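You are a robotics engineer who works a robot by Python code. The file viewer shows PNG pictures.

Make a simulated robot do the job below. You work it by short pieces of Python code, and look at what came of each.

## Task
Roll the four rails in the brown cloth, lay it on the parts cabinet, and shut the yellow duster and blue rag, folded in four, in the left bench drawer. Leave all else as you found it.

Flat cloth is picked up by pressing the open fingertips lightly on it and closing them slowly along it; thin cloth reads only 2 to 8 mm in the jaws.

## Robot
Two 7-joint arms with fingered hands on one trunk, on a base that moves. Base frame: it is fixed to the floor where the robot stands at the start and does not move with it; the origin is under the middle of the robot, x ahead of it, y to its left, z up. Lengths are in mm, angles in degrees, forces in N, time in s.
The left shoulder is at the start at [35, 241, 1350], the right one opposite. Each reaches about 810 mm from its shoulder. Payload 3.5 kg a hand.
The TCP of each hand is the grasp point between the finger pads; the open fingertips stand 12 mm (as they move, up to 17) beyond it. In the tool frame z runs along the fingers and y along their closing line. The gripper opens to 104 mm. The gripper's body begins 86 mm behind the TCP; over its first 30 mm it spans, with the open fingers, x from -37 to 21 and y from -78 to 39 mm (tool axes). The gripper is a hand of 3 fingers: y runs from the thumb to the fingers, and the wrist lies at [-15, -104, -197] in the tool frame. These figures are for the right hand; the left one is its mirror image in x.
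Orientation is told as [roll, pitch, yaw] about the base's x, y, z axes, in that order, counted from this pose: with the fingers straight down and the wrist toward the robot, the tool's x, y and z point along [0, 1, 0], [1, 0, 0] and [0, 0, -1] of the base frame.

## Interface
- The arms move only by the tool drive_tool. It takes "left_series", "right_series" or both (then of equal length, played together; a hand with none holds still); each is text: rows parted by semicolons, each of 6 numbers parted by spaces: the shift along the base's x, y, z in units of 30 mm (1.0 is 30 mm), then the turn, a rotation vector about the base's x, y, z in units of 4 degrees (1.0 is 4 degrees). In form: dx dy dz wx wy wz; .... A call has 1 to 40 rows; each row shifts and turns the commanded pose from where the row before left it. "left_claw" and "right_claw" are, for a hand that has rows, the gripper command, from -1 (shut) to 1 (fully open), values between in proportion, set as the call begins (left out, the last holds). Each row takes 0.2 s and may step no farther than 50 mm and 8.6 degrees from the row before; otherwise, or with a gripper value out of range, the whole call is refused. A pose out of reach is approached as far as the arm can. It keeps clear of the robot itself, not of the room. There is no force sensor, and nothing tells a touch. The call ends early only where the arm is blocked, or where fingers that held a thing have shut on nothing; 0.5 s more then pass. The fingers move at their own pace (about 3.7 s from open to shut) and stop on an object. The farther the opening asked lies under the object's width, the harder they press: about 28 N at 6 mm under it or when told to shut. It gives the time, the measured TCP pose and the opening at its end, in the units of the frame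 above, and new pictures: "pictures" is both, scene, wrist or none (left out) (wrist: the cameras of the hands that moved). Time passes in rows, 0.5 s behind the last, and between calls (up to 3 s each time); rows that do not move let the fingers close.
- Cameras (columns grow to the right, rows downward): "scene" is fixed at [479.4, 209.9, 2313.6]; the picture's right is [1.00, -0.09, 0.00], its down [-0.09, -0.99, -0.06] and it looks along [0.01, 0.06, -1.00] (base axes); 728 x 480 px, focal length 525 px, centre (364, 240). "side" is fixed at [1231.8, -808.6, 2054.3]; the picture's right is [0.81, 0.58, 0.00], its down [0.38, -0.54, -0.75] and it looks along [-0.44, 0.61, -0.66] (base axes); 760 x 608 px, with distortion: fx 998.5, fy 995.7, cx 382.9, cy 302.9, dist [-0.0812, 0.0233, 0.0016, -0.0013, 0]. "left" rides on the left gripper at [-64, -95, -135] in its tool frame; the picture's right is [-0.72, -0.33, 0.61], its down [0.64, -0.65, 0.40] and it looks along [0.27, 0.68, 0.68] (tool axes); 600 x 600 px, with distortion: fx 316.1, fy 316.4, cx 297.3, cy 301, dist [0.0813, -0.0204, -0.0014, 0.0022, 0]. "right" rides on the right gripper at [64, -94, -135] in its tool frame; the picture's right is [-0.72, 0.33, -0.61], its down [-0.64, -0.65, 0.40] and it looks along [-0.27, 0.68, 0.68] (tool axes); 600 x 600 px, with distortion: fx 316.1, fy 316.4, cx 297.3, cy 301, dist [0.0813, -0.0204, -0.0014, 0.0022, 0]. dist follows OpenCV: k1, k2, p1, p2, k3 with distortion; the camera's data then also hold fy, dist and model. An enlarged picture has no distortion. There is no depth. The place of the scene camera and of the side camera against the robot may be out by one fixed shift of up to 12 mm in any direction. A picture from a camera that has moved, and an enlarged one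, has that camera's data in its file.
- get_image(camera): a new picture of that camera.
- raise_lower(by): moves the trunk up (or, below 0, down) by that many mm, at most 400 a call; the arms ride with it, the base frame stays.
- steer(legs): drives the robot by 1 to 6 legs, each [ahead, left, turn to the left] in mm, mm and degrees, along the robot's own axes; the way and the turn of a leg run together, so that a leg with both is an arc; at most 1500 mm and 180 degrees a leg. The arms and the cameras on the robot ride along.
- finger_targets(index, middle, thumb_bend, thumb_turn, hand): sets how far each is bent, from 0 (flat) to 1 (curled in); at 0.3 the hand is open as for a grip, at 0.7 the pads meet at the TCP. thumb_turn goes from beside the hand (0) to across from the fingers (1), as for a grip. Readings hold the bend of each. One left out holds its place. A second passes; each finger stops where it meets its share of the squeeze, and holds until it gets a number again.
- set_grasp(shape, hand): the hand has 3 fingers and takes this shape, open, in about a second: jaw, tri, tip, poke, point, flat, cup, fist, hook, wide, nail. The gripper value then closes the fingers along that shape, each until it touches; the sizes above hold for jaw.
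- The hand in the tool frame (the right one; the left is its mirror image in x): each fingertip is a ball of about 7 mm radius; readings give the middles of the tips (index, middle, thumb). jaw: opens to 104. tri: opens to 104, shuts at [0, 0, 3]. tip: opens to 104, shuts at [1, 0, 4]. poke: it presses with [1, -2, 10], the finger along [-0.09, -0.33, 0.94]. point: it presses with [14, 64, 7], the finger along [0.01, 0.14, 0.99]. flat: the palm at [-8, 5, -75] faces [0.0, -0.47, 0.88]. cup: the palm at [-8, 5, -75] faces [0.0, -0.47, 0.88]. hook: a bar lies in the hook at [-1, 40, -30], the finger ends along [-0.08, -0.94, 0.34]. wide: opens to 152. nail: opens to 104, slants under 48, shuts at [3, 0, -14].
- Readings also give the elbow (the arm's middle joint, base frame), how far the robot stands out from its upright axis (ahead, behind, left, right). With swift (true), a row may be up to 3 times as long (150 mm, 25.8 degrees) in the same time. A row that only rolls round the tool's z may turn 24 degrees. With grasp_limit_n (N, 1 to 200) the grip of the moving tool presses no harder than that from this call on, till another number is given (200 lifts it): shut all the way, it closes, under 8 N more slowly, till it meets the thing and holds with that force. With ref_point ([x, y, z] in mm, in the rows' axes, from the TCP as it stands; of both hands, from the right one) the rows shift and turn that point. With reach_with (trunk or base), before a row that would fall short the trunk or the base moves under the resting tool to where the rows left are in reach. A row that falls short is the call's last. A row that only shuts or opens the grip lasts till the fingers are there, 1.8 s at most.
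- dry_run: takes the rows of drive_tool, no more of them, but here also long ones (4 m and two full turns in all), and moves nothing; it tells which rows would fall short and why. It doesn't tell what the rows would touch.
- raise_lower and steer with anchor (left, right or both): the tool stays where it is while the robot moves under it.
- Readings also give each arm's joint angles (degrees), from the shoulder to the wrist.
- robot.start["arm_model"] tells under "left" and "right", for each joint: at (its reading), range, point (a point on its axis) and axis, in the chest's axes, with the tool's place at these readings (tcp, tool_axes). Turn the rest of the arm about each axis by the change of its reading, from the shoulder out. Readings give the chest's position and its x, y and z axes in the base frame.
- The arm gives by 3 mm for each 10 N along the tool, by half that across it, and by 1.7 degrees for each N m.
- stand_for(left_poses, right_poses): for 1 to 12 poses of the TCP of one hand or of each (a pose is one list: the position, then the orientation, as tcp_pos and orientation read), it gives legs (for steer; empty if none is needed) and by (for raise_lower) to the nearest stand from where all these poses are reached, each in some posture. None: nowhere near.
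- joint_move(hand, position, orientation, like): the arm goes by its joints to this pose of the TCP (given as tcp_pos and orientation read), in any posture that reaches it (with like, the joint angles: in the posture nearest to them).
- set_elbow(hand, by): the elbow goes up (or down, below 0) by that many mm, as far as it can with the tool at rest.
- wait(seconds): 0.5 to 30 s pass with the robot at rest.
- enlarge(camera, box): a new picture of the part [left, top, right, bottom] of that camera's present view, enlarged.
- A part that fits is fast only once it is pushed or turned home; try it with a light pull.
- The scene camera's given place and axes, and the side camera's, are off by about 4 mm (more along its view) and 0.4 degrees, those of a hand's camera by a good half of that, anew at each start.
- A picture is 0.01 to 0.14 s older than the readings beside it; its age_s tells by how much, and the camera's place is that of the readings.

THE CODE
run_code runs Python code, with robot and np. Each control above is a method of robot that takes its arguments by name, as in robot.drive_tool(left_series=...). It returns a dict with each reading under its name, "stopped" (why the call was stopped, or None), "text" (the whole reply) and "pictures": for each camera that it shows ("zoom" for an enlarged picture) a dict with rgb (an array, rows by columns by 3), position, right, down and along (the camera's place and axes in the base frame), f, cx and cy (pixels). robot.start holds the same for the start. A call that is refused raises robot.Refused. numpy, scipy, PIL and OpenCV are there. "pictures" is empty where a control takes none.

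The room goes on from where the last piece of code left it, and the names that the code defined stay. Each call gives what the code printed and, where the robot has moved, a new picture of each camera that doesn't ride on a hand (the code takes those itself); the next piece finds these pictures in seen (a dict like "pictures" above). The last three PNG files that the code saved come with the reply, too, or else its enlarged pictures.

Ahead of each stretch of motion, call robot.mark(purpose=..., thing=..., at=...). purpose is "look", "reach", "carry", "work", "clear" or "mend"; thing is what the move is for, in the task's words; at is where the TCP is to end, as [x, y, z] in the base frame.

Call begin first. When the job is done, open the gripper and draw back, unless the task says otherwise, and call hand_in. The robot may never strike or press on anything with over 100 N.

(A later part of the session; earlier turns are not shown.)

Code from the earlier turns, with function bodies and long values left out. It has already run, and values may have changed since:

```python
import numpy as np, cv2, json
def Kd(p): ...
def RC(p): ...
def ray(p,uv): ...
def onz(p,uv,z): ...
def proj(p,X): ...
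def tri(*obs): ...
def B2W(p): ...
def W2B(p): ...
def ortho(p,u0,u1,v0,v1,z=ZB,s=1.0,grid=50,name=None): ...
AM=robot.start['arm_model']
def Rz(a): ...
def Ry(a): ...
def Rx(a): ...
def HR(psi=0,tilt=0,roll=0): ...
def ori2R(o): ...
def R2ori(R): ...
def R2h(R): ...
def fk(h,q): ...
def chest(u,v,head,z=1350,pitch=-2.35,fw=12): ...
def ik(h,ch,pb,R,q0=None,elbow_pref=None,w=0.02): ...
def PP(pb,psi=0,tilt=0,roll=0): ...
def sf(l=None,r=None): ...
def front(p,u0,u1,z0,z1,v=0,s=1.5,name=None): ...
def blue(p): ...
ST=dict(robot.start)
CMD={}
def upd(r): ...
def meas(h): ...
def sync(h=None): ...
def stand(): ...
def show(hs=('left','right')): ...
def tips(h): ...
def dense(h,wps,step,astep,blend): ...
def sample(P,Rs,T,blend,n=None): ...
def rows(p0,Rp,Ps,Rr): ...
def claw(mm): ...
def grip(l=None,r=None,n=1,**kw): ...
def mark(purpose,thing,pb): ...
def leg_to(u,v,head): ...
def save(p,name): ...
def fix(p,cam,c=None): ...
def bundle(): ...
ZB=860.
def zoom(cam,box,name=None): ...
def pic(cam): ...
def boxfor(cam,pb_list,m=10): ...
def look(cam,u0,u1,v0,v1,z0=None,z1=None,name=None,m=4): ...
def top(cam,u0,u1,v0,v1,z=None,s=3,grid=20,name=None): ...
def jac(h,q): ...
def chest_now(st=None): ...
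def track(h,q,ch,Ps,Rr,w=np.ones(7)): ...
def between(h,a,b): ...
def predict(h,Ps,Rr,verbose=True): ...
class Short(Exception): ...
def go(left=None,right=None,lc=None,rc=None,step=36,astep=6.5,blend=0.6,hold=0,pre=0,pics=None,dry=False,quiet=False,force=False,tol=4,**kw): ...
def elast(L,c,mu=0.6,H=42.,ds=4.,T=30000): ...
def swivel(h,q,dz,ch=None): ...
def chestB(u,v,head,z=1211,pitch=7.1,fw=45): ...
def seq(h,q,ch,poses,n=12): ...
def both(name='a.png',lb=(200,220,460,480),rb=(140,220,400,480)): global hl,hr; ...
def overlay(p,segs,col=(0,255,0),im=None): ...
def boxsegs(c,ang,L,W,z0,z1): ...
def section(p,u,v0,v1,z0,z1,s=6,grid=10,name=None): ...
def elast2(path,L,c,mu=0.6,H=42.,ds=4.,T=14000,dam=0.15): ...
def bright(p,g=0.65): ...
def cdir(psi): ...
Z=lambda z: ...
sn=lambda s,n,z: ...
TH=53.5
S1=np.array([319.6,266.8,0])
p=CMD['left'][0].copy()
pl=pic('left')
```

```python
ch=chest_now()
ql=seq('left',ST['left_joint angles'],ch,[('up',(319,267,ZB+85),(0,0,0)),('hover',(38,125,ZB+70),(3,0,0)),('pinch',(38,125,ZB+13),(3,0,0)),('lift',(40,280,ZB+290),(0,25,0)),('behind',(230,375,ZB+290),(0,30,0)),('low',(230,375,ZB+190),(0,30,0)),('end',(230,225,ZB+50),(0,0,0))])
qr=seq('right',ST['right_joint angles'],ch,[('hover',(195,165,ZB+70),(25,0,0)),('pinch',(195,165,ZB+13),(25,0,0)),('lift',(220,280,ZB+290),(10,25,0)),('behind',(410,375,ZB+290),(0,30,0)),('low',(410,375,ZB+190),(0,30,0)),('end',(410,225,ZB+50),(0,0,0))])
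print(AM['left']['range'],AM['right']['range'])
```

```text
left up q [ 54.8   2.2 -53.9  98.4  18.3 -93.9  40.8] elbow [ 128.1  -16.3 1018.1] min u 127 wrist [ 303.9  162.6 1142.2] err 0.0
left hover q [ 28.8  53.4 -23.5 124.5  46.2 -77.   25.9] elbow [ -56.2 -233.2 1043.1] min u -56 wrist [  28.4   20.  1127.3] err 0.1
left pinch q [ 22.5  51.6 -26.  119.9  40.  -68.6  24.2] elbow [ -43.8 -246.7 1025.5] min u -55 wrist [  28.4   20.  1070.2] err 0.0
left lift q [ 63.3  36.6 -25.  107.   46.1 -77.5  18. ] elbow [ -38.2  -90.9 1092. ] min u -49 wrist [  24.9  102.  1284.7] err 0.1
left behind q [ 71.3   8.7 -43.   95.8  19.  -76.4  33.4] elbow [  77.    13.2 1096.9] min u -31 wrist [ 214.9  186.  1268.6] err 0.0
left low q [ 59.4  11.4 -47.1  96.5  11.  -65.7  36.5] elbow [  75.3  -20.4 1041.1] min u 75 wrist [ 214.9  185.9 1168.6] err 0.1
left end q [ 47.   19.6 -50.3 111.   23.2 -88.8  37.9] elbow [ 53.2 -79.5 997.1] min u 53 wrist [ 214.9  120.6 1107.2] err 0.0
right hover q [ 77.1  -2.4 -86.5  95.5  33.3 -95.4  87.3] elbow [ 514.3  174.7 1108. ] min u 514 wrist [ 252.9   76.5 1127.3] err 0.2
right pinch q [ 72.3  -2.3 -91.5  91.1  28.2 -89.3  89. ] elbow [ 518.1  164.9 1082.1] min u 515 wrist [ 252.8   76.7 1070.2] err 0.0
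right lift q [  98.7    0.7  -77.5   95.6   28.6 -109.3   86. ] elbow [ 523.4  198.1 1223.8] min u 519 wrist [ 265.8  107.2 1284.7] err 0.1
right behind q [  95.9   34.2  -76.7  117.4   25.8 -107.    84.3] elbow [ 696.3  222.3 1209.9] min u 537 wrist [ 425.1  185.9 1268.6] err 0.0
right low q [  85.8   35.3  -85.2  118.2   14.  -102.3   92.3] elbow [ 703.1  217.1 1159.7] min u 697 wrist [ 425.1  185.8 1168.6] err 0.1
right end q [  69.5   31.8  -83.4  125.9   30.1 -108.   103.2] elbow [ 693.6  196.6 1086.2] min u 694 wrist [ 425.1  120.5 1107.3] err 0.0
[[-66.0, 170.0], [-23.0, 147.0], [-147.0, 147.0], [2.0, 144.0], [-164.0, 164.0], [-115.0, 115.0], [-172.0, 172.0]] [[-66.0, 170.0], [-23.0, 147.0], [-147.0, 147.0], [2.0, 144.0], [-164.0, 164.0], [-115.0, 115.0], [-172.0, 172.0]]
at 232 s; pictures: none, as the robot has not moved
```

```python
for dz in (-30,-45,-60):
    q0,e=swivel('left',ST['left_joint angles'],dz); print(dz,q0,e)
    ql=seq('left',q0,ch,[('up',(319,267,ZB+85),(0,0,0)),('hover',(38,125,ZB+70),(3,0,0)),('pinch',(38,125,ZB+13),(3,0,0)),('lift',(40,280,ZB+290),(0,25,0)),('behind',(230,375,ZB+290),(0,30,0)),('low',(230,375,ZB+190),(0,30,0)),('end',(230,225,ZB+50),(0,0,0))])
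```

```text
-30 [ 40.1  -5.3 -43.1  95.1   3.2 -89.1  26.9] [180.4 -55.8 969.8]
left up q [ 44.5  -7.2 -41.2  98.4   4.9 -96.9  26.1] elbow [183.1 -36.  986.4] min u 181 wrist [ 303.9  162.6 1142.2] err 0.0
left hover q [ 21.3  30.2  -3.6 124.5  36.2 -93.9   6.7] elbow [  24.5 -206.2  962.4] min u 25 wrist [  28.4   19.9 1127.2] err 0.1
left pinch q [ 14.3  28.8  -4.8 120.   32.2 -83.6   3.2] elbow [  41.5 -232.1  949.2] min u 26 wrist [  28.4   19.9 1070.2] err 0.0
left lift q [ 57.9  20.8  -8.8 107.   35.8 -89.1   4.6] elbow [  19.2  -53.2 1051.8] min u 18 wrist [  24.9  102.  1284.7] err 0.1
left behind q [ 63.6  -1.9 -29.7  95.8  10.  -79.9  19.6] elbow [ 129.4   15.8 1063.6] min u 27 wrist [ 214.9  186.  1268.6] err 0.0
left low q [ 50.8   1.3 -33.2  96.5   5.2 -67.8  21. ] elbow [ 128.6  -25.8 1007.2] min u 128 wrist [ 214.9  185.9 1168.6] err 0.1
left end q [ 36.    8.  -35.5 111.   12.3 -94.   21.8] elbow [116.8 -93.9 956.6] min u 117 wrist [ 214.9  120.6 1107.2] err 0.0
-45 [ 31.8 -16.  -31.3  95.1  -8.7 -88.4  12.5] [240.6 -74.6 959.5]
left up q [ 36.4 -18.3 -30.2  98.4  -8.5 -96.4  11.4] elbow [244.6 -54.1 975.3] min u 241 wrist [ 303.9  162.6 1142.2] err 0.0
left hover q [  22.1   10.7    8.2  124.5   23.8 -104.5  -11.6] elbow [ 105.1 -164.   930.7] min u 105 wrist [  28.4   19.9 1127.2] err 0.1
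left pinch q [ 14.9   9.5   7.9 120.   22.2 -93.2 -15.2] elbow [ 123.5 -195.2  918.5] min u 107 wrist [  28.4   19.9 1070.2] err 0.0
left lift q [ 57.2   5.8   3.7 107.   24.1 -97.2  -9.4] elbow [  81.9  -18.8 1038.7] min u 82 wrist [  24.9  102.  1284.6] err 0.1
left behind q [ 58.4 -13.7 -17.6  95.8   0.7 -81.2   5.5] elbow [ 189.    15.5 1048.2] min u 91 wrist [ 214.9  186.  1268.6] err 0.0
left low q [ 44.7 -10.7 -20.7  96.5  -0.9 -68.3   5.5] elbow [190.6 -29.8 991.9] min u 189 wrist [ 214.9  185.9 1168.6] err 0.1
left end q [ 28.2  -6.  -23.1 111.    0.2 -95.8   4.7] elbow [ 192.  -102.3  939.6] min u 191 wrist [ 214.9  120.6 1107.2] err 0.0
-60 [ 31.8 -16.  -31.3  95.1  -8.7 -88.4  12.5] [240.6 -74.6 959.5]
left up q [ 36.4 -18.3 -30.2  98.4  -8.5 -96.4  11.4] elbow [244.6 -54.1 975.3] min u 241 wrist [ 303.9  162.6 1142.2] err 0.0
left hover q [  22.1   10.7    8.2  124.5   23.8 -104.5  -11.6] elbow [ 105.1 -164.   930.7] min u 105 wrist [  28.4   19.9 1127.2] err 0.1
left pinch q [ 14.9   9.5   7.9 120.   22.2 -93.2 -15.2] elbow [ 123.5 -195.2  918.5] min u 107 wrist [  28.4   19.9 1070.2] err 0.0
left lift q [ 57.2   5.8   3.7 107.   24.1 -97.2  -9.4] elbow [  81.9  -18.8 1038.7] min u 82 wrist [  24.9  102.  1284.6] err 0.1
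left behind q [ 58.4 -13.7 -17.6  95.8   0.7 -81.2   5.5] elbow [ 189.    15.5 1048.2] min u 91 wrist [ 214.9  186.  1268.6] err 0.0
left low q [ 44.7 -10.7 -20.7  96.5  -0.9 -68.3   5.5] elbow [190.6 -29.8 991.9] min u 189 wrist [ 214.9  185.9 1168.6] err 0.1
left end q [ 28.2  -6.  -23.1 111.    0.2 -95.8   4.7] elbow [ 192.  -102.3  939.6] min u 191 wrist [ 214.9  120.6 1107.2] err 0.0
at 232 s; pictures: none, as the robot has not moved
```

```python
mark('reach','brown cloth',(38,125,ZB+60))
go(left=[((319,267,ZB+72),None,14),((290,255,ZB+88),None,30),((175,195,ZB+80),(2,0,0))],
   right=[((528,254,ZB+97),None,1.0),((500,248,ZB+100),(43,0,0),30),((385,220,ZB+100),(35,0,0))],grasp_limit_n=200)
for dz in (-30,-40,-50):
    q0,e=swivel('left',ST['left_joint angles'],dz); print(dz,q0,e)
    seq('left',q0,chest_now(),[('hover',(38,125,ZB+60),(3,0,0))])
```

```text
left tcp [175.9 195.3 939.3] ang [ 1.9 -0.   0.2] open 58.6 elbow [   7.  -106.2 1015. ] q [ 47.6  30.  -45.7 119.9  30.9 -91.4  38.9] err [ 0.9  0.3 -0.7]
right tcp [384.1 219.  960.2] ang [35.  -0.2  0.2] open 57.9 elbow [ 728.3  207.1 1140. ] q [ 80.4  39.8 -83.5 130.2  42.2 -84.5  74.4] err [-0.9 -1.   0.2]
stand [ 445.6 -220.6   19.9] chest [ 430.3 -177.6 1210.8] t 234.4 stopped None
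-30 [ 40.8  23.1 -36.6 119.9  25.4 -96.1  30.2] [  40.7 -109.7  984.9]
left hover q [ 23.5  46.1 -16.1 123.9  42.7 -81.1  19.6] elbow [ -31.6 -231.6 1010.3] min u -32 wrist [  28.4   20.  1117.3] err 0.0
-40 [ 38.5  20.  -33.2 119.9  22.9 -97.7  26.5] [  56.1 -110.5  974.5]
left hover q [ 21.8  41.  -11.7 123.9  40.6 -84.9  15.4] elbow [ -13.9 -226.6  991.8] min u -14 wrist [  28.4   20.  1117.3] err 0.0
-50 [ 36.4  16.7 -30.  119.9  20.3 -99.2  22.6] [  72.4 -110.9  965.1]
left hover q [ 20.7  35.9  -7.8 123.9  38.4 -88.4  11.1] elbow [   4.8 -220.2  975.6] min u 5 wrist [  28.4   20.  1117.3] err 0.0
at 234 s; pictures: scene, side
```

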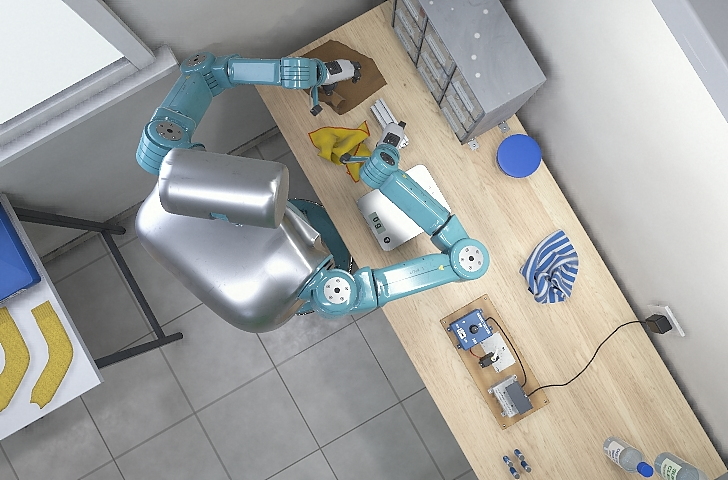

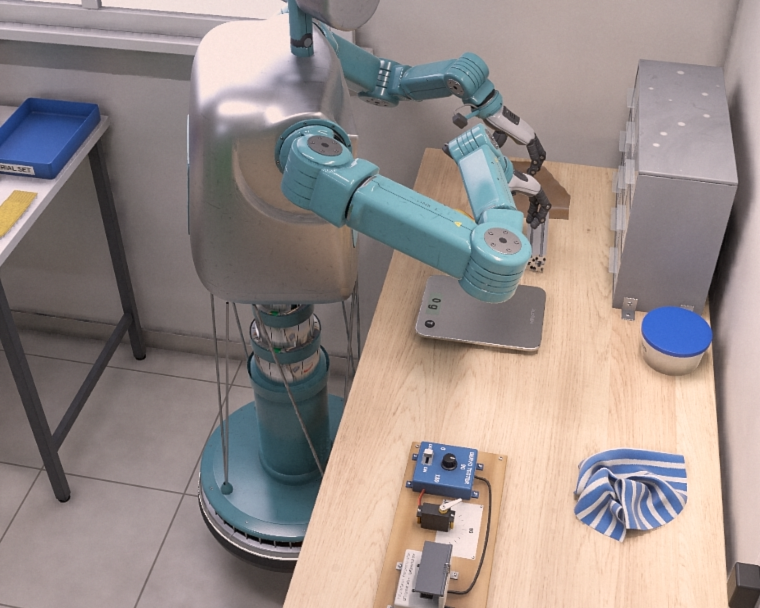

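```python
for dz in (-65,-72,-80):
    q0,e=swivel('left',ST['left_joint angles'],dz); print(dz,q0,e)
    seq('left',q0,chest_now(),[('hover',(38,125,ZB+60),(3,0,0))])
upd(robot.set_elbow(hand='left',by=-72)); show(['left'])
pl=pic('left'); save(bright(pl),'l.png')
pr=pic('right'); save(bright(pr),'r.png')
img,pp=top('scene',0,260,60,340,ZB+8,3.5,10,'t1.png')
```

```text
-65 [  32.7    9.6  -23.9  119.9   14.5 -101.8   14.4] [ 108.5 -110.6  949.8]
left hover q [ 19.7  25.8  -1.  123.9  33.2 -94.8   2.3] elbow [  44.5 -203.5  949.6] min u 45 wrist [  28.4   20.  1117.2] err 0.0
-72 [  30.7    4.8  -20.2  119.9   10.4 -103.     8.8] [ 133.4 -109.6  943.1]
left hover q [ 19.9  19.5   2.8 123.9  29.5 -98.3  -3.5] elbow [  70.5 -190.8  938. ] min u 70 wrist [  28.4   20.  1117.2] err 0.0
-80 [  27.8   -5.   -13.5  119.9    2.3 -104.2   -2.4] [ 183.3 -105.8  937.7]
left hover q [  21.1    8.1    9.6  124.    21.7 -103.6  -14.8] elbow [ 119.  -163.5  926.2] min u 119 wrist [  28.5   19.8 1117.4] err 0.2
left tcp [175.4 194.9 939.3] ang [ 1.9 -0.1  0.2] open 58.6 elbow [ 119.1 -110.7  947. ] q [  31.8    7.5  -22.3  119.8   12.7 -102.3   11.8] err [ 0.4 -0.1 -0.7]
stand [ 445.5 -220.5   19.9] chest [ 430.1 -177.9 1211.6] t 235.8 stopped None
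at 236 s; pictures: scene, side, l.png, r.png, t1.png
```

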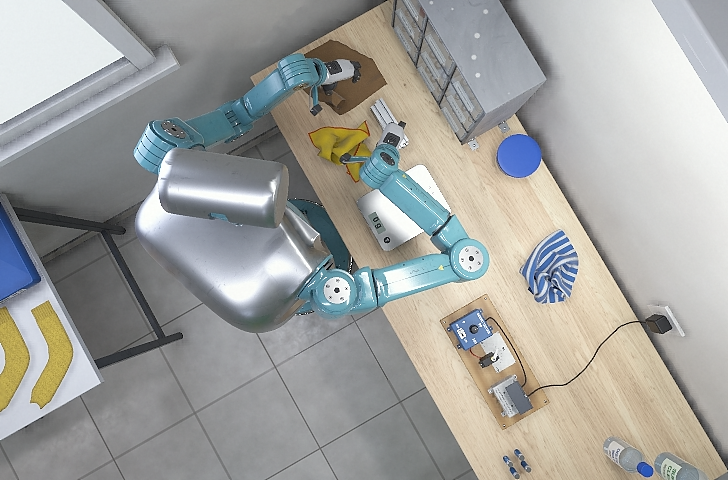

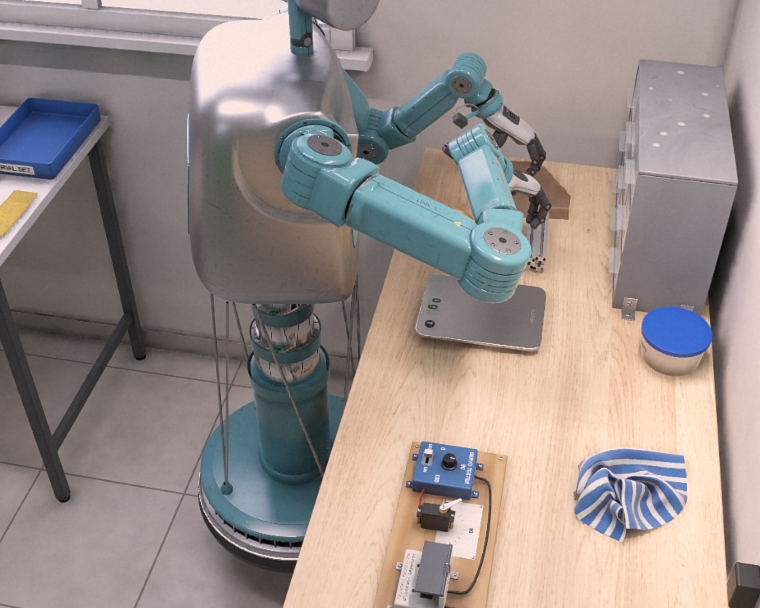

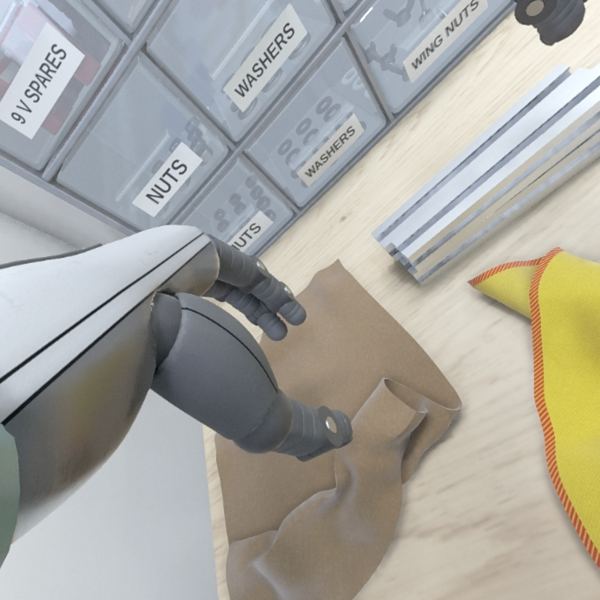

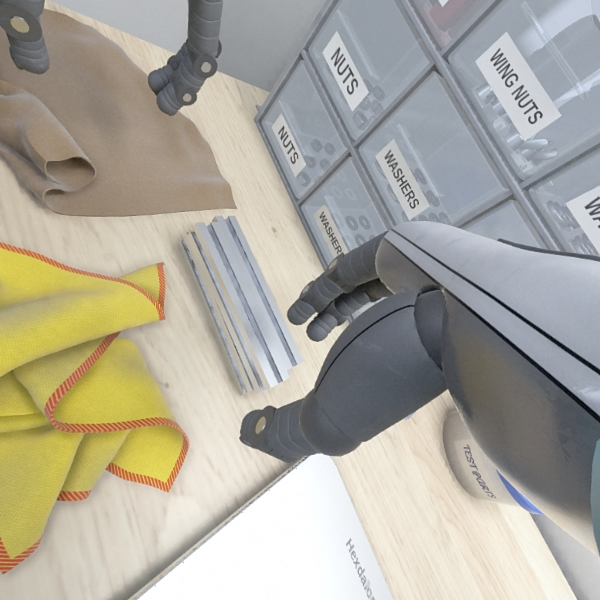

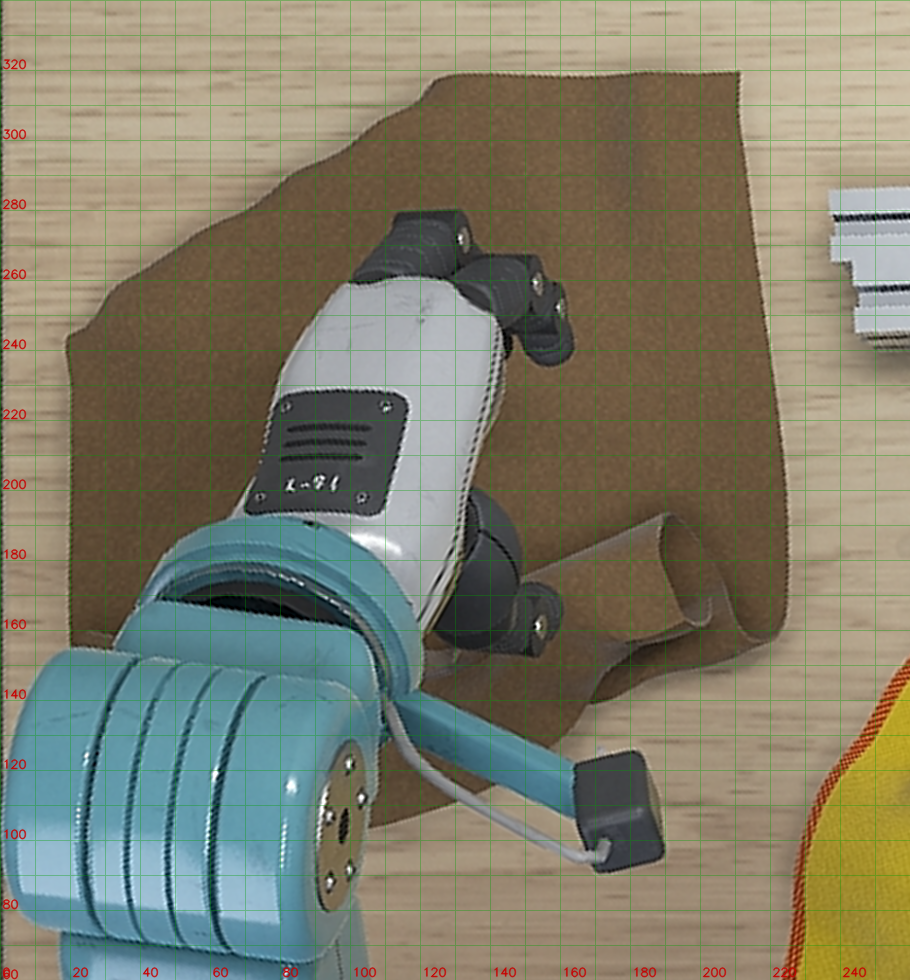

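```python
zr=zoom('right',[10,120,130,240]); save(bright(zr),'r.png')
zl=zoom('left',[345,355,475,485]); save(bright(zl),'l.png')
zs=look('scene',150,235,130,205,ZB,ZB+30); save(bright(zs),'s.png')
print(zr['rgb'].shape,zl['rgb'].shape,zs['rgb'].shape)
```

```text
(600, 600, 3) (600, 600, 3) (480, 728, 3)
at 236 s; pictures: r.png, l.png, s.png
```

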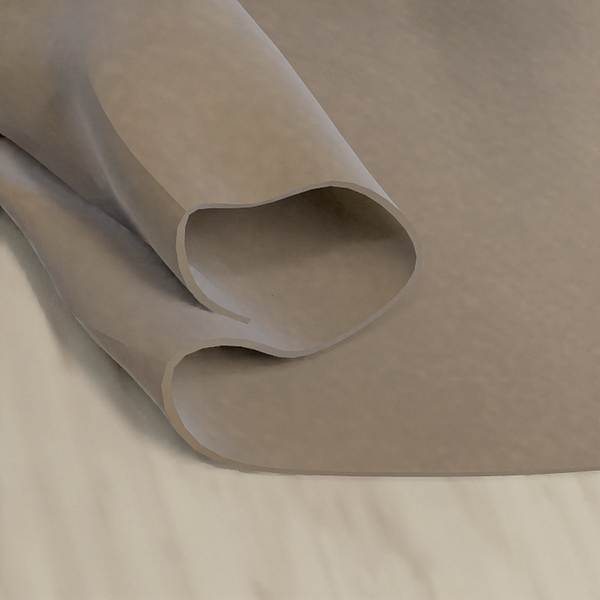

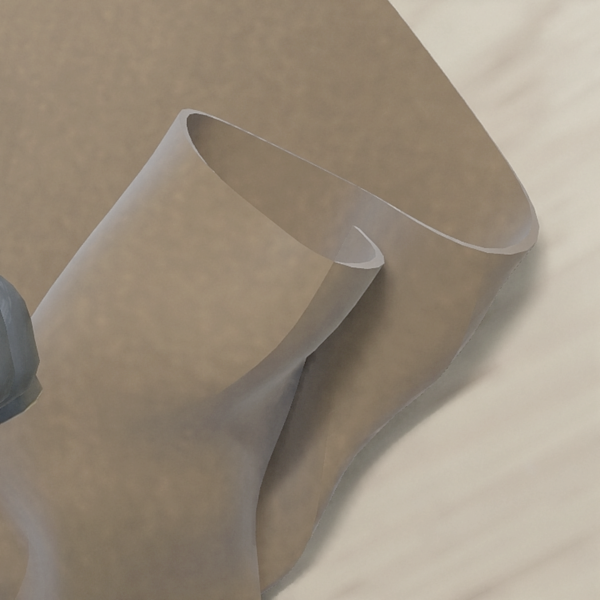

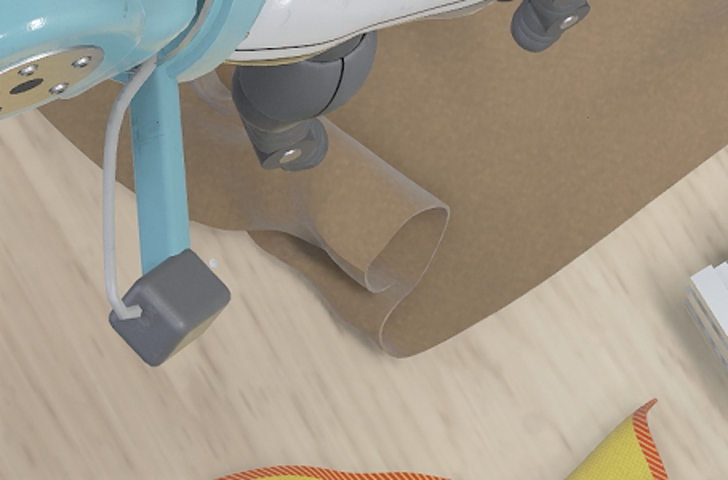

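```python
def tb(*o):
    x=tri(*o); x=x[0] if isinstance(x,tuple) else x
    b=W2B(np.array(x)); b[2]-=ZB; return b.round(1)
print('corner',tb((zr,(250,321)),(zl,(356,227))))
print('shoulder',tb((zr,(187,212)),(zl,(335,262))))
# trace the side edge in both pictures and match by epipolar distance
er=np.array([(250,321),(205,299),(181,255),(187,212),(245,207),(300,189),(335,184),(385,202),(419,245),(408,295),(345,342),(295,355),(245,343),(195,349),(168,385),(175,425),(215,463),(300,472),(420,474)],float)
el=np.array([(356,227),(375,248),(382,262),(360,267),(335,262),(285,232),(235,193),(200,150),(187,118),(195,112),(250,131),(330,170),(400,210),(455,239),(505,251),(533,243),(535,218),(512,165),(450,77),(395,5)],float)
from scipy.interpolate import interp1d
eld=interp1d(np.arange(len(el)),el,axis=0)(np.linspace(0,len(el)-1,400))
def ray(p,uv):
    d=np.array(p['along'])+np.array(p['right'])*(uv[0]-p['cx'])/p['f']+np.array(p['down'])*(uv[1]-p['cy'])/p['f']; return np.array(p['position']),d/np.linalg.norm(d)
for uv in er:
    o1,d1=ray(zr,uv); ds=[]
    for w in eld:
        o2,d2=ray(zl,w); n=np.cross(d1,d2); ds.append((o2-o1)@n/np.linalg.norm(n))
    ds=np.array(ds); idx=np.where(np.sign(ds[1:])!=np.sign(ds[:-1]))[0]
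    if len(idx)==0: idx=[np.abs(ds).argmin()]
    print(uv,[ (int(i),tb((zr,uv),(zl,eld[i])).tolist()) for i in idx])
```

```text
corner [204.5 168.1   8.8]
shoulder [204.3 159.3  29.2]
[250. 321.] [(7, [204.7, 167.5, 8.7]), (86, [197.1, 170.1, -0.9]), (251, [211.9, 165.0, 17.8]), (363, [228.5, 159.0, 38.7])]
[205. 299.] [(264, [215.5, 158.5, 26.2]), (355, [228.6, 154.1, 42.4])]
[181. 255.] [(266, [217.5, 154.8, 36.5]), (353, [229.3, 151.1, 50.6])]
[187. 212.] [(19, [210.4, 156.9, 36.1]), (72, [205.8, 158.3, 30.8]), (257, [217.3, 154.8, 44.0]), (359, [230.4, 150.6, 58.9])]
[245. 207.] [(103, [200.6, 166.1, 27.0]), (238, [213.4, 161.9, 41.6]), (372, [230.8, 155.8, 61.1])]
[300. 189.] [(124, [198.0, 172.7, 28.6]), (221, [209.4, 168.7, 41.3]), (386, [231.2, 160.5, 65.4])]
[335. 184.] [(137, [197.3, 176.8, 29.6]), (212, [206.6, 173.3, 39.9]), (395, [231.3, 163.7, 67.0])]
[385. 202.] [(157, [196.1, 183.8, 26.0]), (195, [200.6, 182.1, 31.0])]
[419. 245.] [(165, [193.4, 190.7, 14.7]), (190, [196.0, 189.6, 17.8])]
[408. 295.] [(146, [188.3, 193.5, -2.9]), (204, [197.3, 189.4, 8.0])]
[345. 342.] [(116, [187.9, 186.5, -16.0]), (227, [203.4, 180.3, 3.9]), (380, [228.3, 169.5, 35.6])]
[295. 355.] [(97, [191.7, 178.6, -15.2]), (242, [207.7, 172.7, 5.7]), (369, [227.9, 164.6, 31.8])]
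[245. 343.] [(17, [203.8, 167.7, 2.6]), (75, [197.6, 169.8, -5.3]), (256, [212.0, 164.8, 13.3]), (360, [227.9, 159.0, 33.7])]
[195. 349.] [(277, [216.4, 157.9, 17.0]), (343, [226.6, 154.5, 30.3])]
[168. 385.] [(315, [223.0, 153.5, 18.0])]
[175. 425.] [(315, [221.9, 155.7, 8.1])]
[215. 463.] [(291, [215.5, 162.6, -10.1]), (329, [222.3, 160.1, -0.2])]
[300. 472.] [(17, [194.9, 181.8, -42.2]), (76, [186.8, 185.1, -54.0]), (256, [205.3, 177.6, -26.9]), (360, [224.8, 169.4, 1.5])]
[420. 474.] [(122, [171.5, 211.9, -76.5]), (223, [191.7, 201.8, -46.9]), (384, [225.0, 184.7, 1.7])]
at 236 s; pictures: none, as the robot has not moved
```

```python
import cv2
def ray(p,uv):
    fy=p.get('fy',p['f']); x=(uv[0]-p['cx'])/p['f']; y=(uv[1]-p['cy'])/fy
    if p.get('dist') is not None:
        x,y=cv2.undistortPoints(np.array([[[uv[0],uv[1]]]],float),np.array([[p['f'],0,p['cx']],[0,fy,p['cy']],[0,0,1.]]),np.array(p['dist'],float))[0,0]
    d=np.array(p['along'])+np.array(p['right'])*x+np.array(p['down'])*y
    return np.array(p['position'],float),d/np.linalg.norm(d)
X=onz(pl,(100,500),ZB); print(X, proj(pl,X))
Lw=[((36,137,ZB+55),(0,4,0))]; Rw=[((200,175,ZB+85),(26,0,0)),((183,167,ZB+62),(25,0,0),14)]
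if go(left=Lw,right=Rw,dry=True):
    go(left=Lw,right=Rw,lc=claw(54),rc=claw(44))
    pl=pic('left'); save(bright(pl),'l.png')
    pr=pic('right'); save(bright(pr),'r.png')
    look('side',0,240,80,250,ZB,ZB+60,'s.png')
```

```text
[ 386.  1065.7  860. ] [[100.  499.9]]
10 rows: ['every row is in reach']
left pred elbow end [  55.3 -207.4  943.7] leftmost [  55.3 -207.4  943.7] lowest z 941 q end [ 18.   23.7   1.2 122.2  34.  -89.3  -3.8] err 0.2
right pred elbow end [ 504.9  171.3 1113.2] leftmost [ 504.9  171.3 1113.2] lowest z 1113 q end [ 78.2  -4.2 -88.6  91.5  34.2 -92.5  88. ] err 0.3
left tcp [ 36.4 136.6 913.8] ang [ 0.1  3.7 -0. ] open 53.8 elbow [  41.8 -214.   951. ] q [ 18.   27.1  -1.2 122.   35.5 -87.3  -0.7] err [ 0.4 -0.4 -1.2]
right tcp [182.6 166.2 922. ] ang [25.1  0.1 -0. ] open 42.6 elbow [ 504.7  170.8 1114. ] q [ 78.4  -4.3 -88.9  91.5  34.3 -92.3  88.3] err [-0.4 -0.8  0. ]
stand [ 445.6 -220.6   19.9] chest [ 430.4 -177.9 1211.5] t 238.3 stopped None
at 238 s; pictures: scene, side, l.png, r.png, s.png
```

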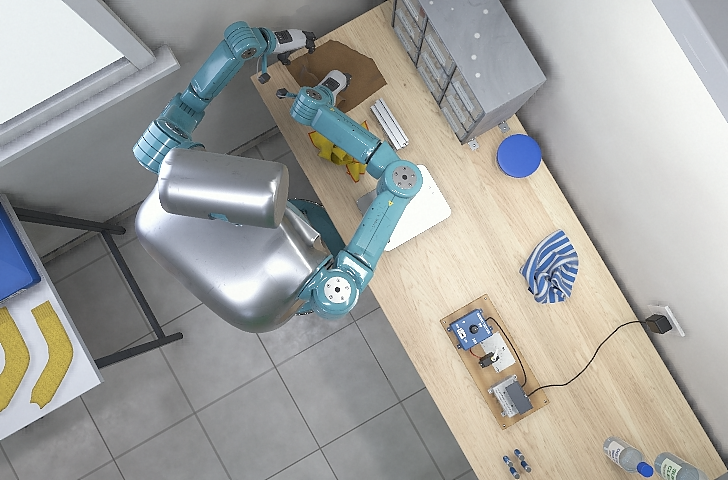

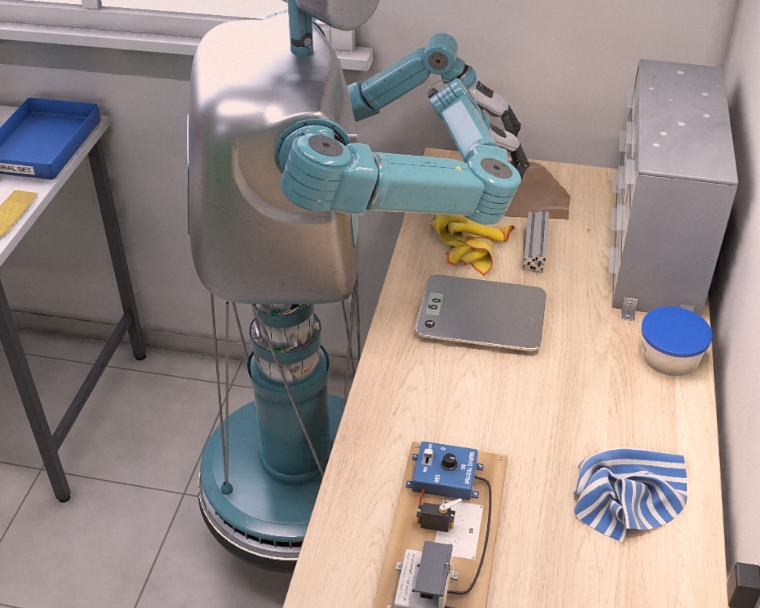

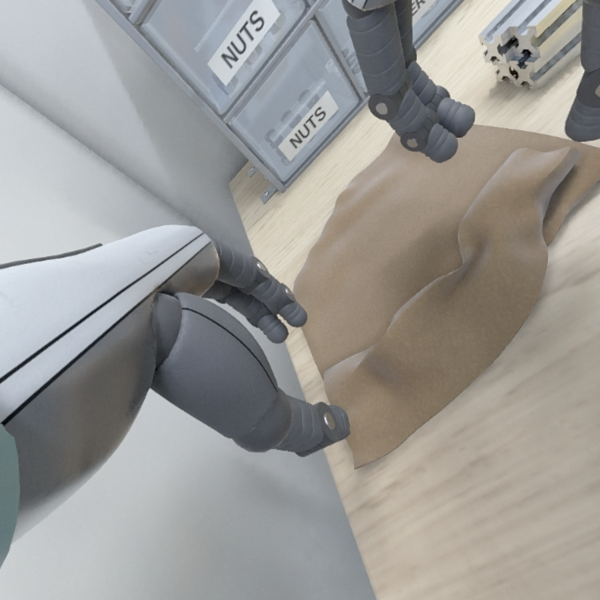

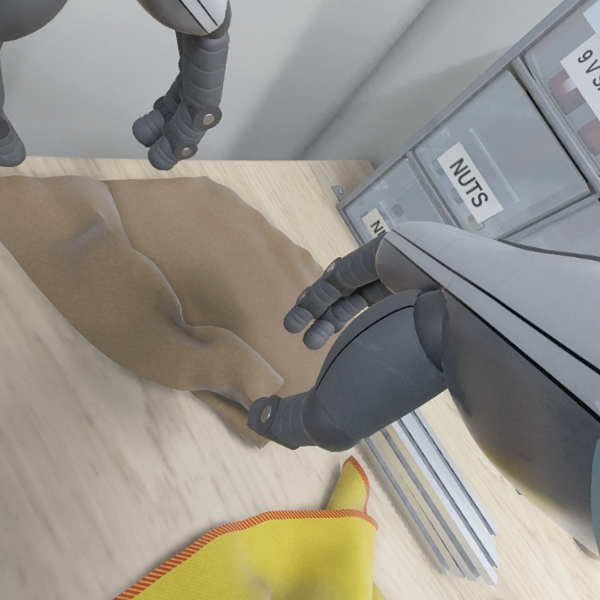

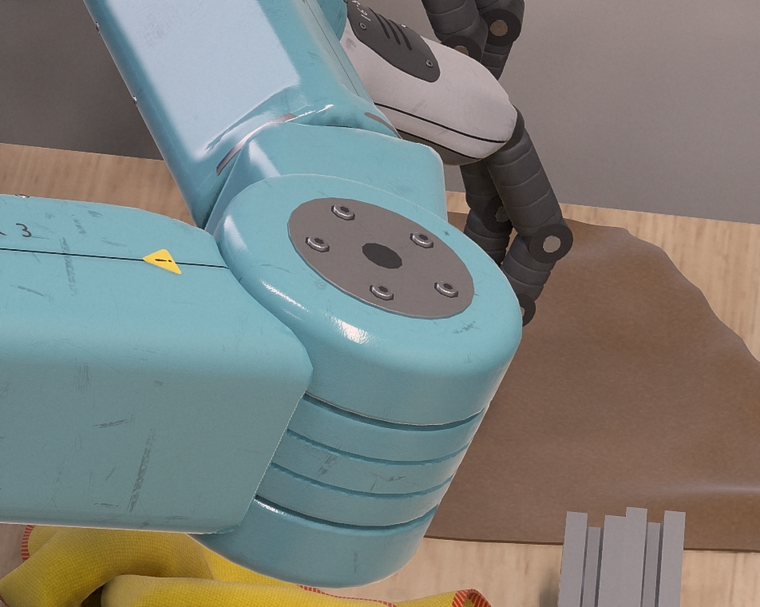

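```python
mark('reach','brown cloth',(36,138,ZB+14))
go(left=[((36,138,ZB+24),None,14),((36,138,ZB+14.8),None,4)],right=[((183,168,ZB+34),None,14),((183,168,ZB+22.3),None,5)],blend=0.3)
both('a.png')
grip(l=22,r=18)
both('b.png')
print(tips('left'),tips('right'))
```

```text
left tcp [ 37.  137.6 874.9] ang [ 0.1  3.7 -0. ] open 53.8 elbow [  52.7 -228.8  943. ] q [ 13.9  26.1  -2.3 118.4  33.3 -80.3  -3.2] err [ 1.  -0.4  0.1]
right tcp [182.8 167.  881.8] ang [25.1  0.1  0. ] open 42.6 elbow [ 507.2  164.2 1093. ] q [ 74.4  -4.4 -91.9  88.4  30.3 -88.3  89. ] err [-0.2 -1.  -0.5]
stand [ 445.6 -220.6   19.9] chest [ 430.5 -178.  1211.6] t 239.9 stopped None
left tcp [ 36.8 137.5 874.1] ang [ 0.1  3.7 -0. ] open 15.4 elbow [  53.2 -230.1  943. ] q [ 13.8  26.1  -2.2 118.4  33.3 -80.1  -3.2] err [ 0.8 -0.5 -0.7]
right tcp [182.6 166.8 882. ] ang [25.1  0.1 -0. ] open 11.5 elbow [ 507.2  164.2 1093. ] q [ 74.4  -4.4 -91.9  88.4  30.3 -88.3  89. ] err [-0.4 -1.2 -0.3]
stand [ 445.6 -220.6   19.9] chest [ 430.3 -177.9 1211.5] t 241.5 stopped None
[[ 42.4 146.8 872.6]
 [ 25.3 149.1 872.9]
 [ 37.7 129.1 874.1]] [[171.9 173.6 878.7]
 [187.7 182.9 879.3]
 [183.5 162.3 882. ]]
at 242 s; pictures: scene, side, a.png, b.png
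```

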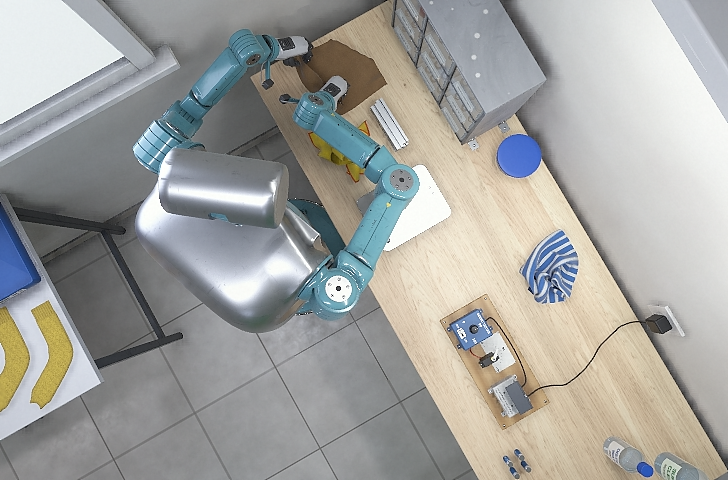

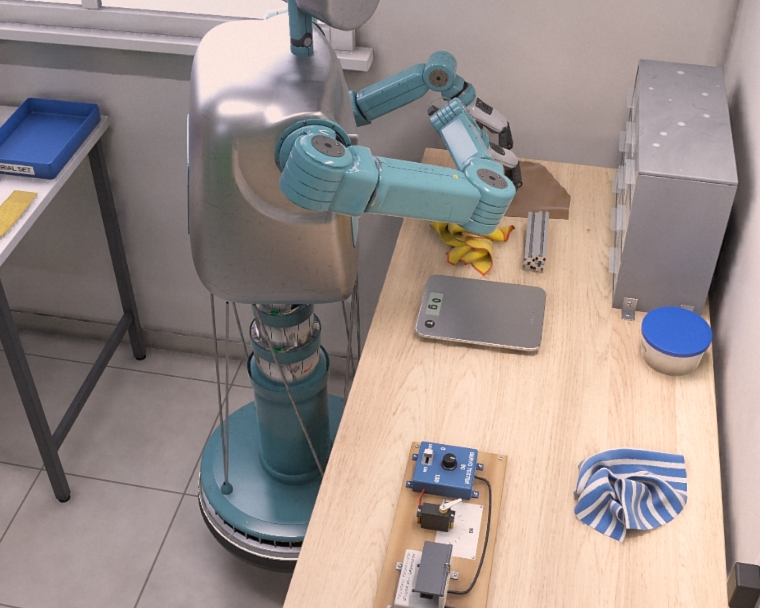

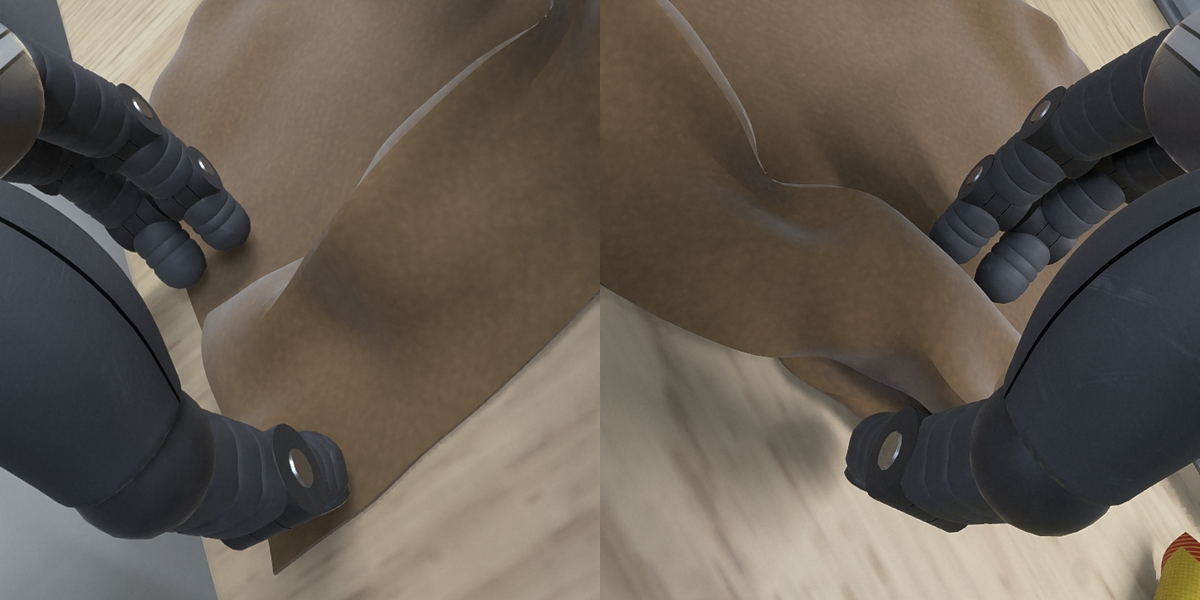

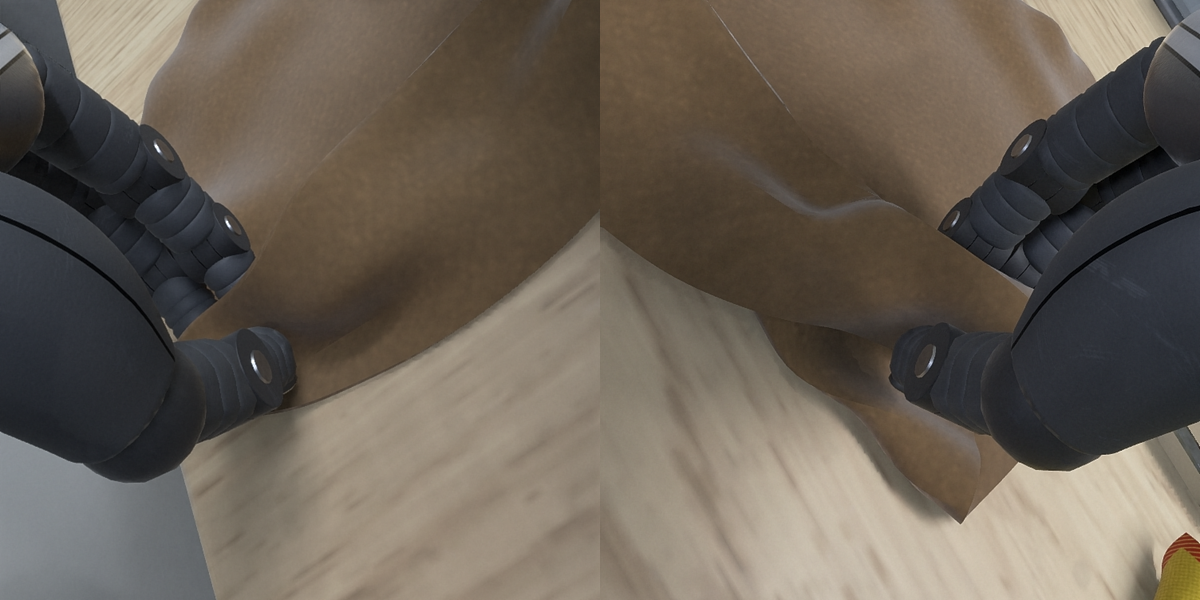

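```python
grip(l=0,r=0)
mark('carry','brown cloth',(230,375,ZB+290))
go(left=[((36,142,ZB+45),None,10),((34,165,ZB+110),(0,8,0),22)],right=[((184,168,ZB+50),None,10),((198,172,ZB+110),(16,8,0),22)])
both('a.png',lb=(150,150,600,600),rb=(0,150,450,600))
look('side',0,240,80,330,ZB,ZB+130,'s.png')
img,pp=top('scene',-20,260,60,340,ZB+8,3,20,'t1.png')
```

```text
left tcp [ 36.9 137.5 874.3] ang [ 0.1  3.7 -0. ] open 5.8 elbow [  53.2 -230.1  943. ] q [ 13.8  26.1  -2.2 118.4  33.3 -80.2  -3.2] err [ 0.9 -0.5 -0.5]
right tcp [182.8 166.9 882. ] ang [25.1  0.1 -0. ] open 7.0 elbow [ 507.2  164.2 1093. ] q [ 74.4  -4.4 -91.9  88.4  30.3 -88.3  89. ] err [-0.2 -1.1 -0.3]
stand [ 445.6 -220.6   19.9] chest [ 430.4 -178.  1211.5] t 242.9 stopped None
left tcp [ 34.8 165.1 969.1] ang [ 0.1  8.  -0.1] open 2.9 elbow [  32.1 -174.6  964. ] q [ 27.   26.3  -1.5 121.7  37.  -91.4   1.2] err [ 0.8  0.1 -0.9]
right tcp [197.2 171.  969.9] ang [16.2  8.   0.2] open 4.8 elbow [ 498.2  175.9 1140. ] q [  83.6   -5.2  -89.4   98.    32.6 -104.    99.3] err [-0.8 -1.  -0.1]
stand [ 445.6 -220.6   19.9] chest [ 430.4 -177.7 1211.1] t 245.4 stopped None
at 246 s; pictures: scene, side, a.png, s.png, t1.png
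```

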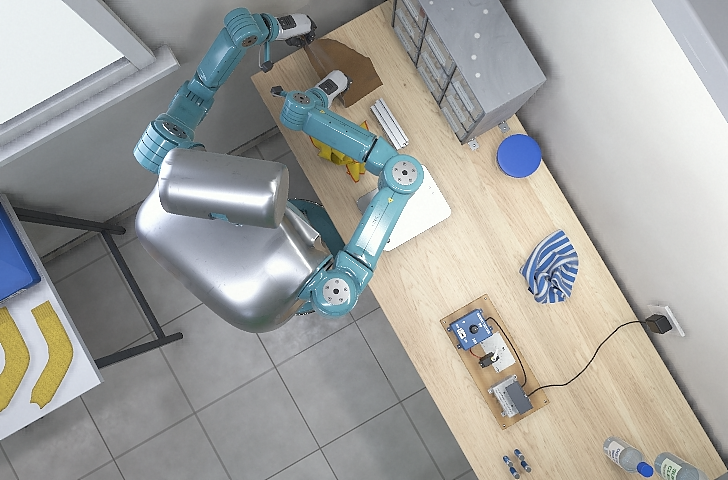

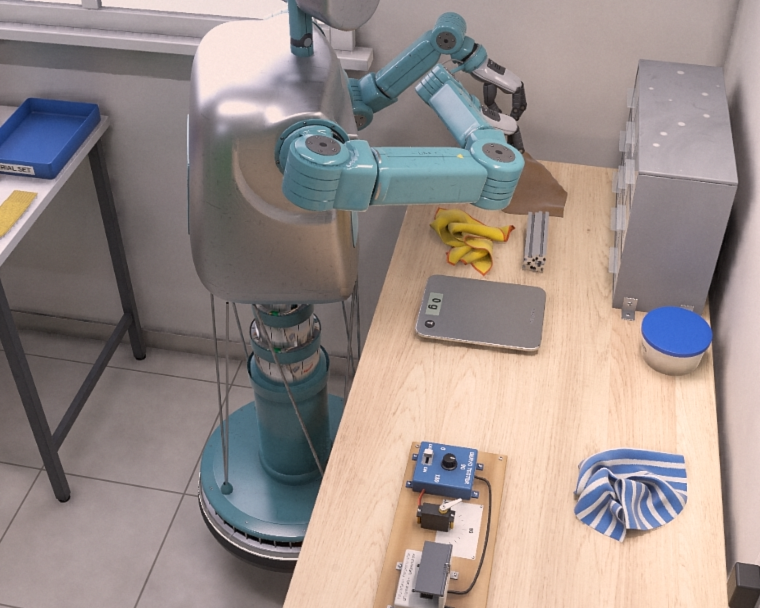

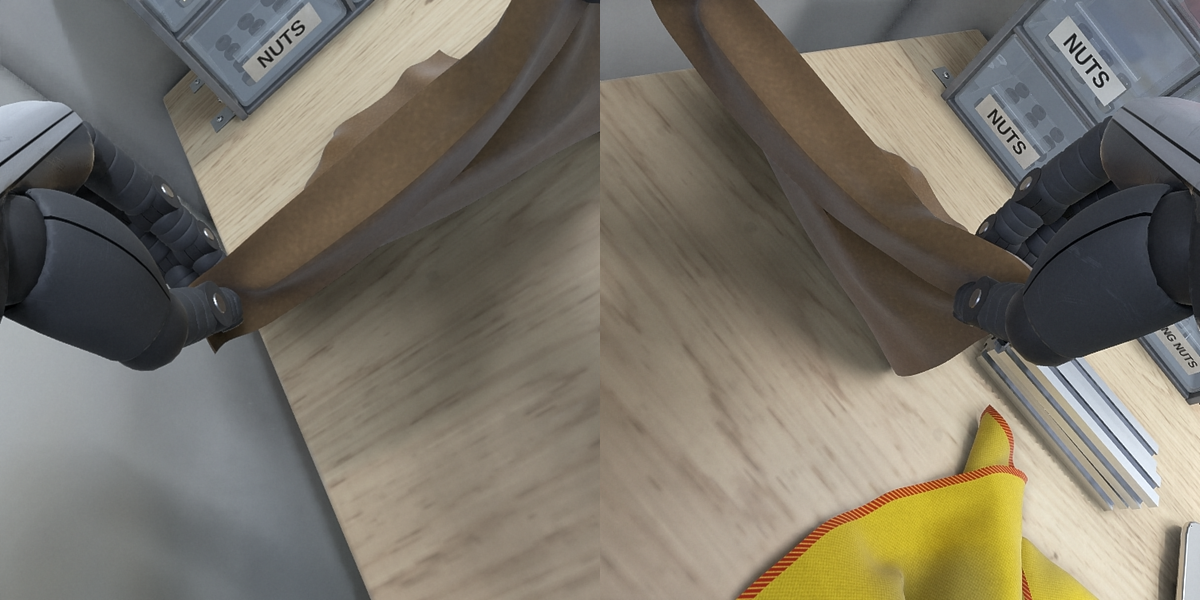

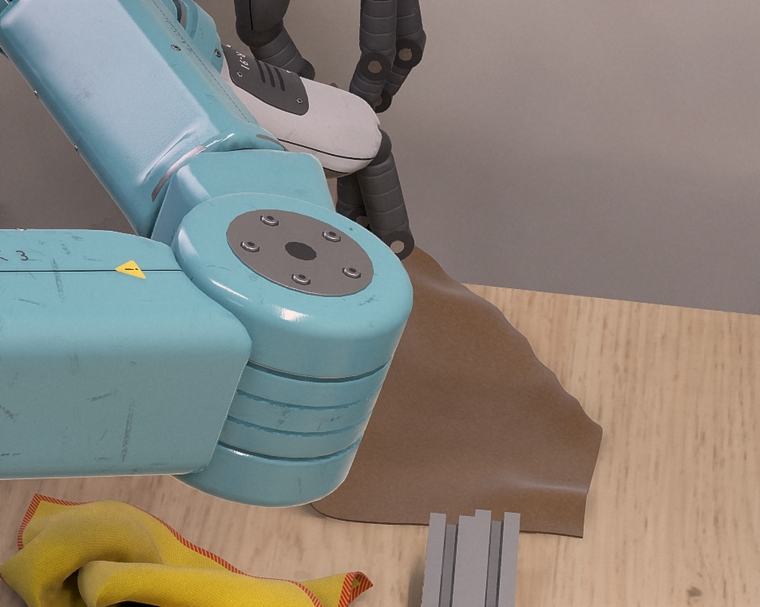

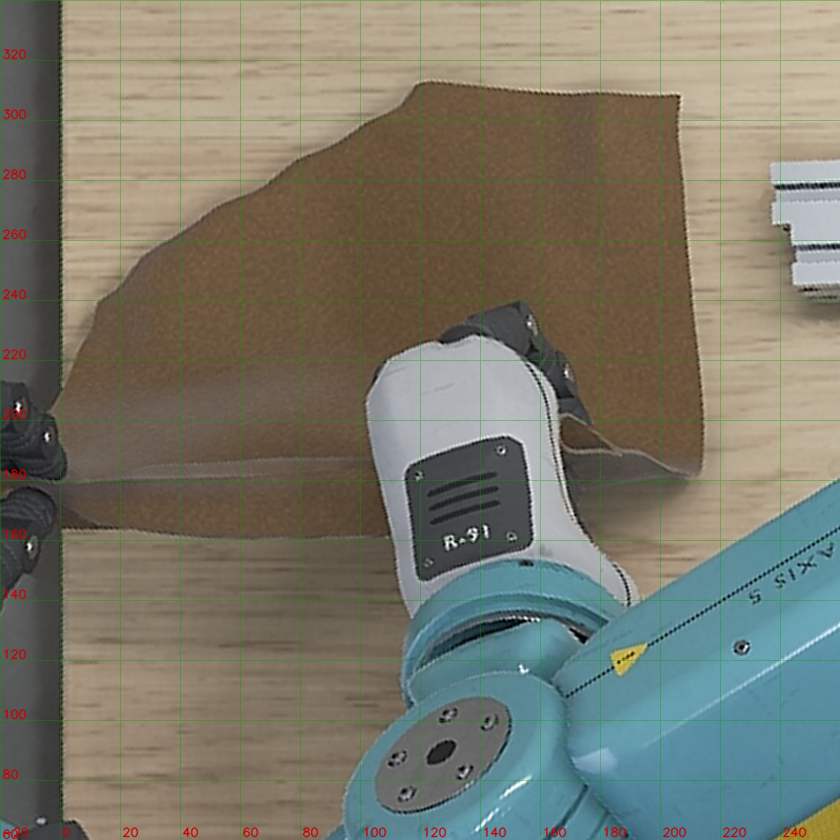

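```python
Lw=[((38,225,ZB+200),(0,16,0),28),((48,290,ZB+295),(0,25,0),28)]
Rw=[((207,227,ZB+200),(13,16,0),28),((219,290,ZB+295),(11,25,0),28)]
if go(left=Lw,right=Rw,dry=True):
    go(left=Lw,right=Rw,hold=2)
    both('a.png',lb=(150,150,600,600),rb=(0,150,450,600))
    zs=look('side',0,260,220,340,ZB,ZB+320,'s.png')
    img,pp=top('scene',-60,280,160,420,ZB+100,3,20,'t1.png')
```

```text
10 rows: ['every row is in reach']
left pred elbow end [  31.1  -40.2 1054.8] leftmost [  24.5 -101.5 1002.9] lowest z 967 q end [ 59.4  17.7  -8.7 105.3  33.2 -90.    3.6] err 0.1
right pred elbow end [ 531.1  199.9 1241.9] leftmost [ 499.1  177.8 1143.5] lowest z 1144 q end [ 102.5    2.2  -80.5   94.5   32.9 -105.    87.4] err 0.1
left tcp [  50.   290.  1155.4] ang [ 0.4 25.  -0.3] open 2.9 elbow [  31.2  -40.4 1055. ] q [ 59.5  17.8  -9.1 105.5  33.1 -90.    4.4] err [2.  0.  0.4]
right tcp [ 218.   289.2 1155.7] ang [11.1 24.9 -0.1] open 4.8 elbow [ 534.1  197.  1266. ] q [ 107.6    2.6  -85.7   94.2   38.8 -101.9   91.7] err [-1.  -0.8  0.7]
stand [ 445.6 -220.6   19.9] chest [ 430.3 -177.8 1211.2] t 248.7 stopped None
at 250 s; pictures: scene, side, a.png, s.png, t1.png
```

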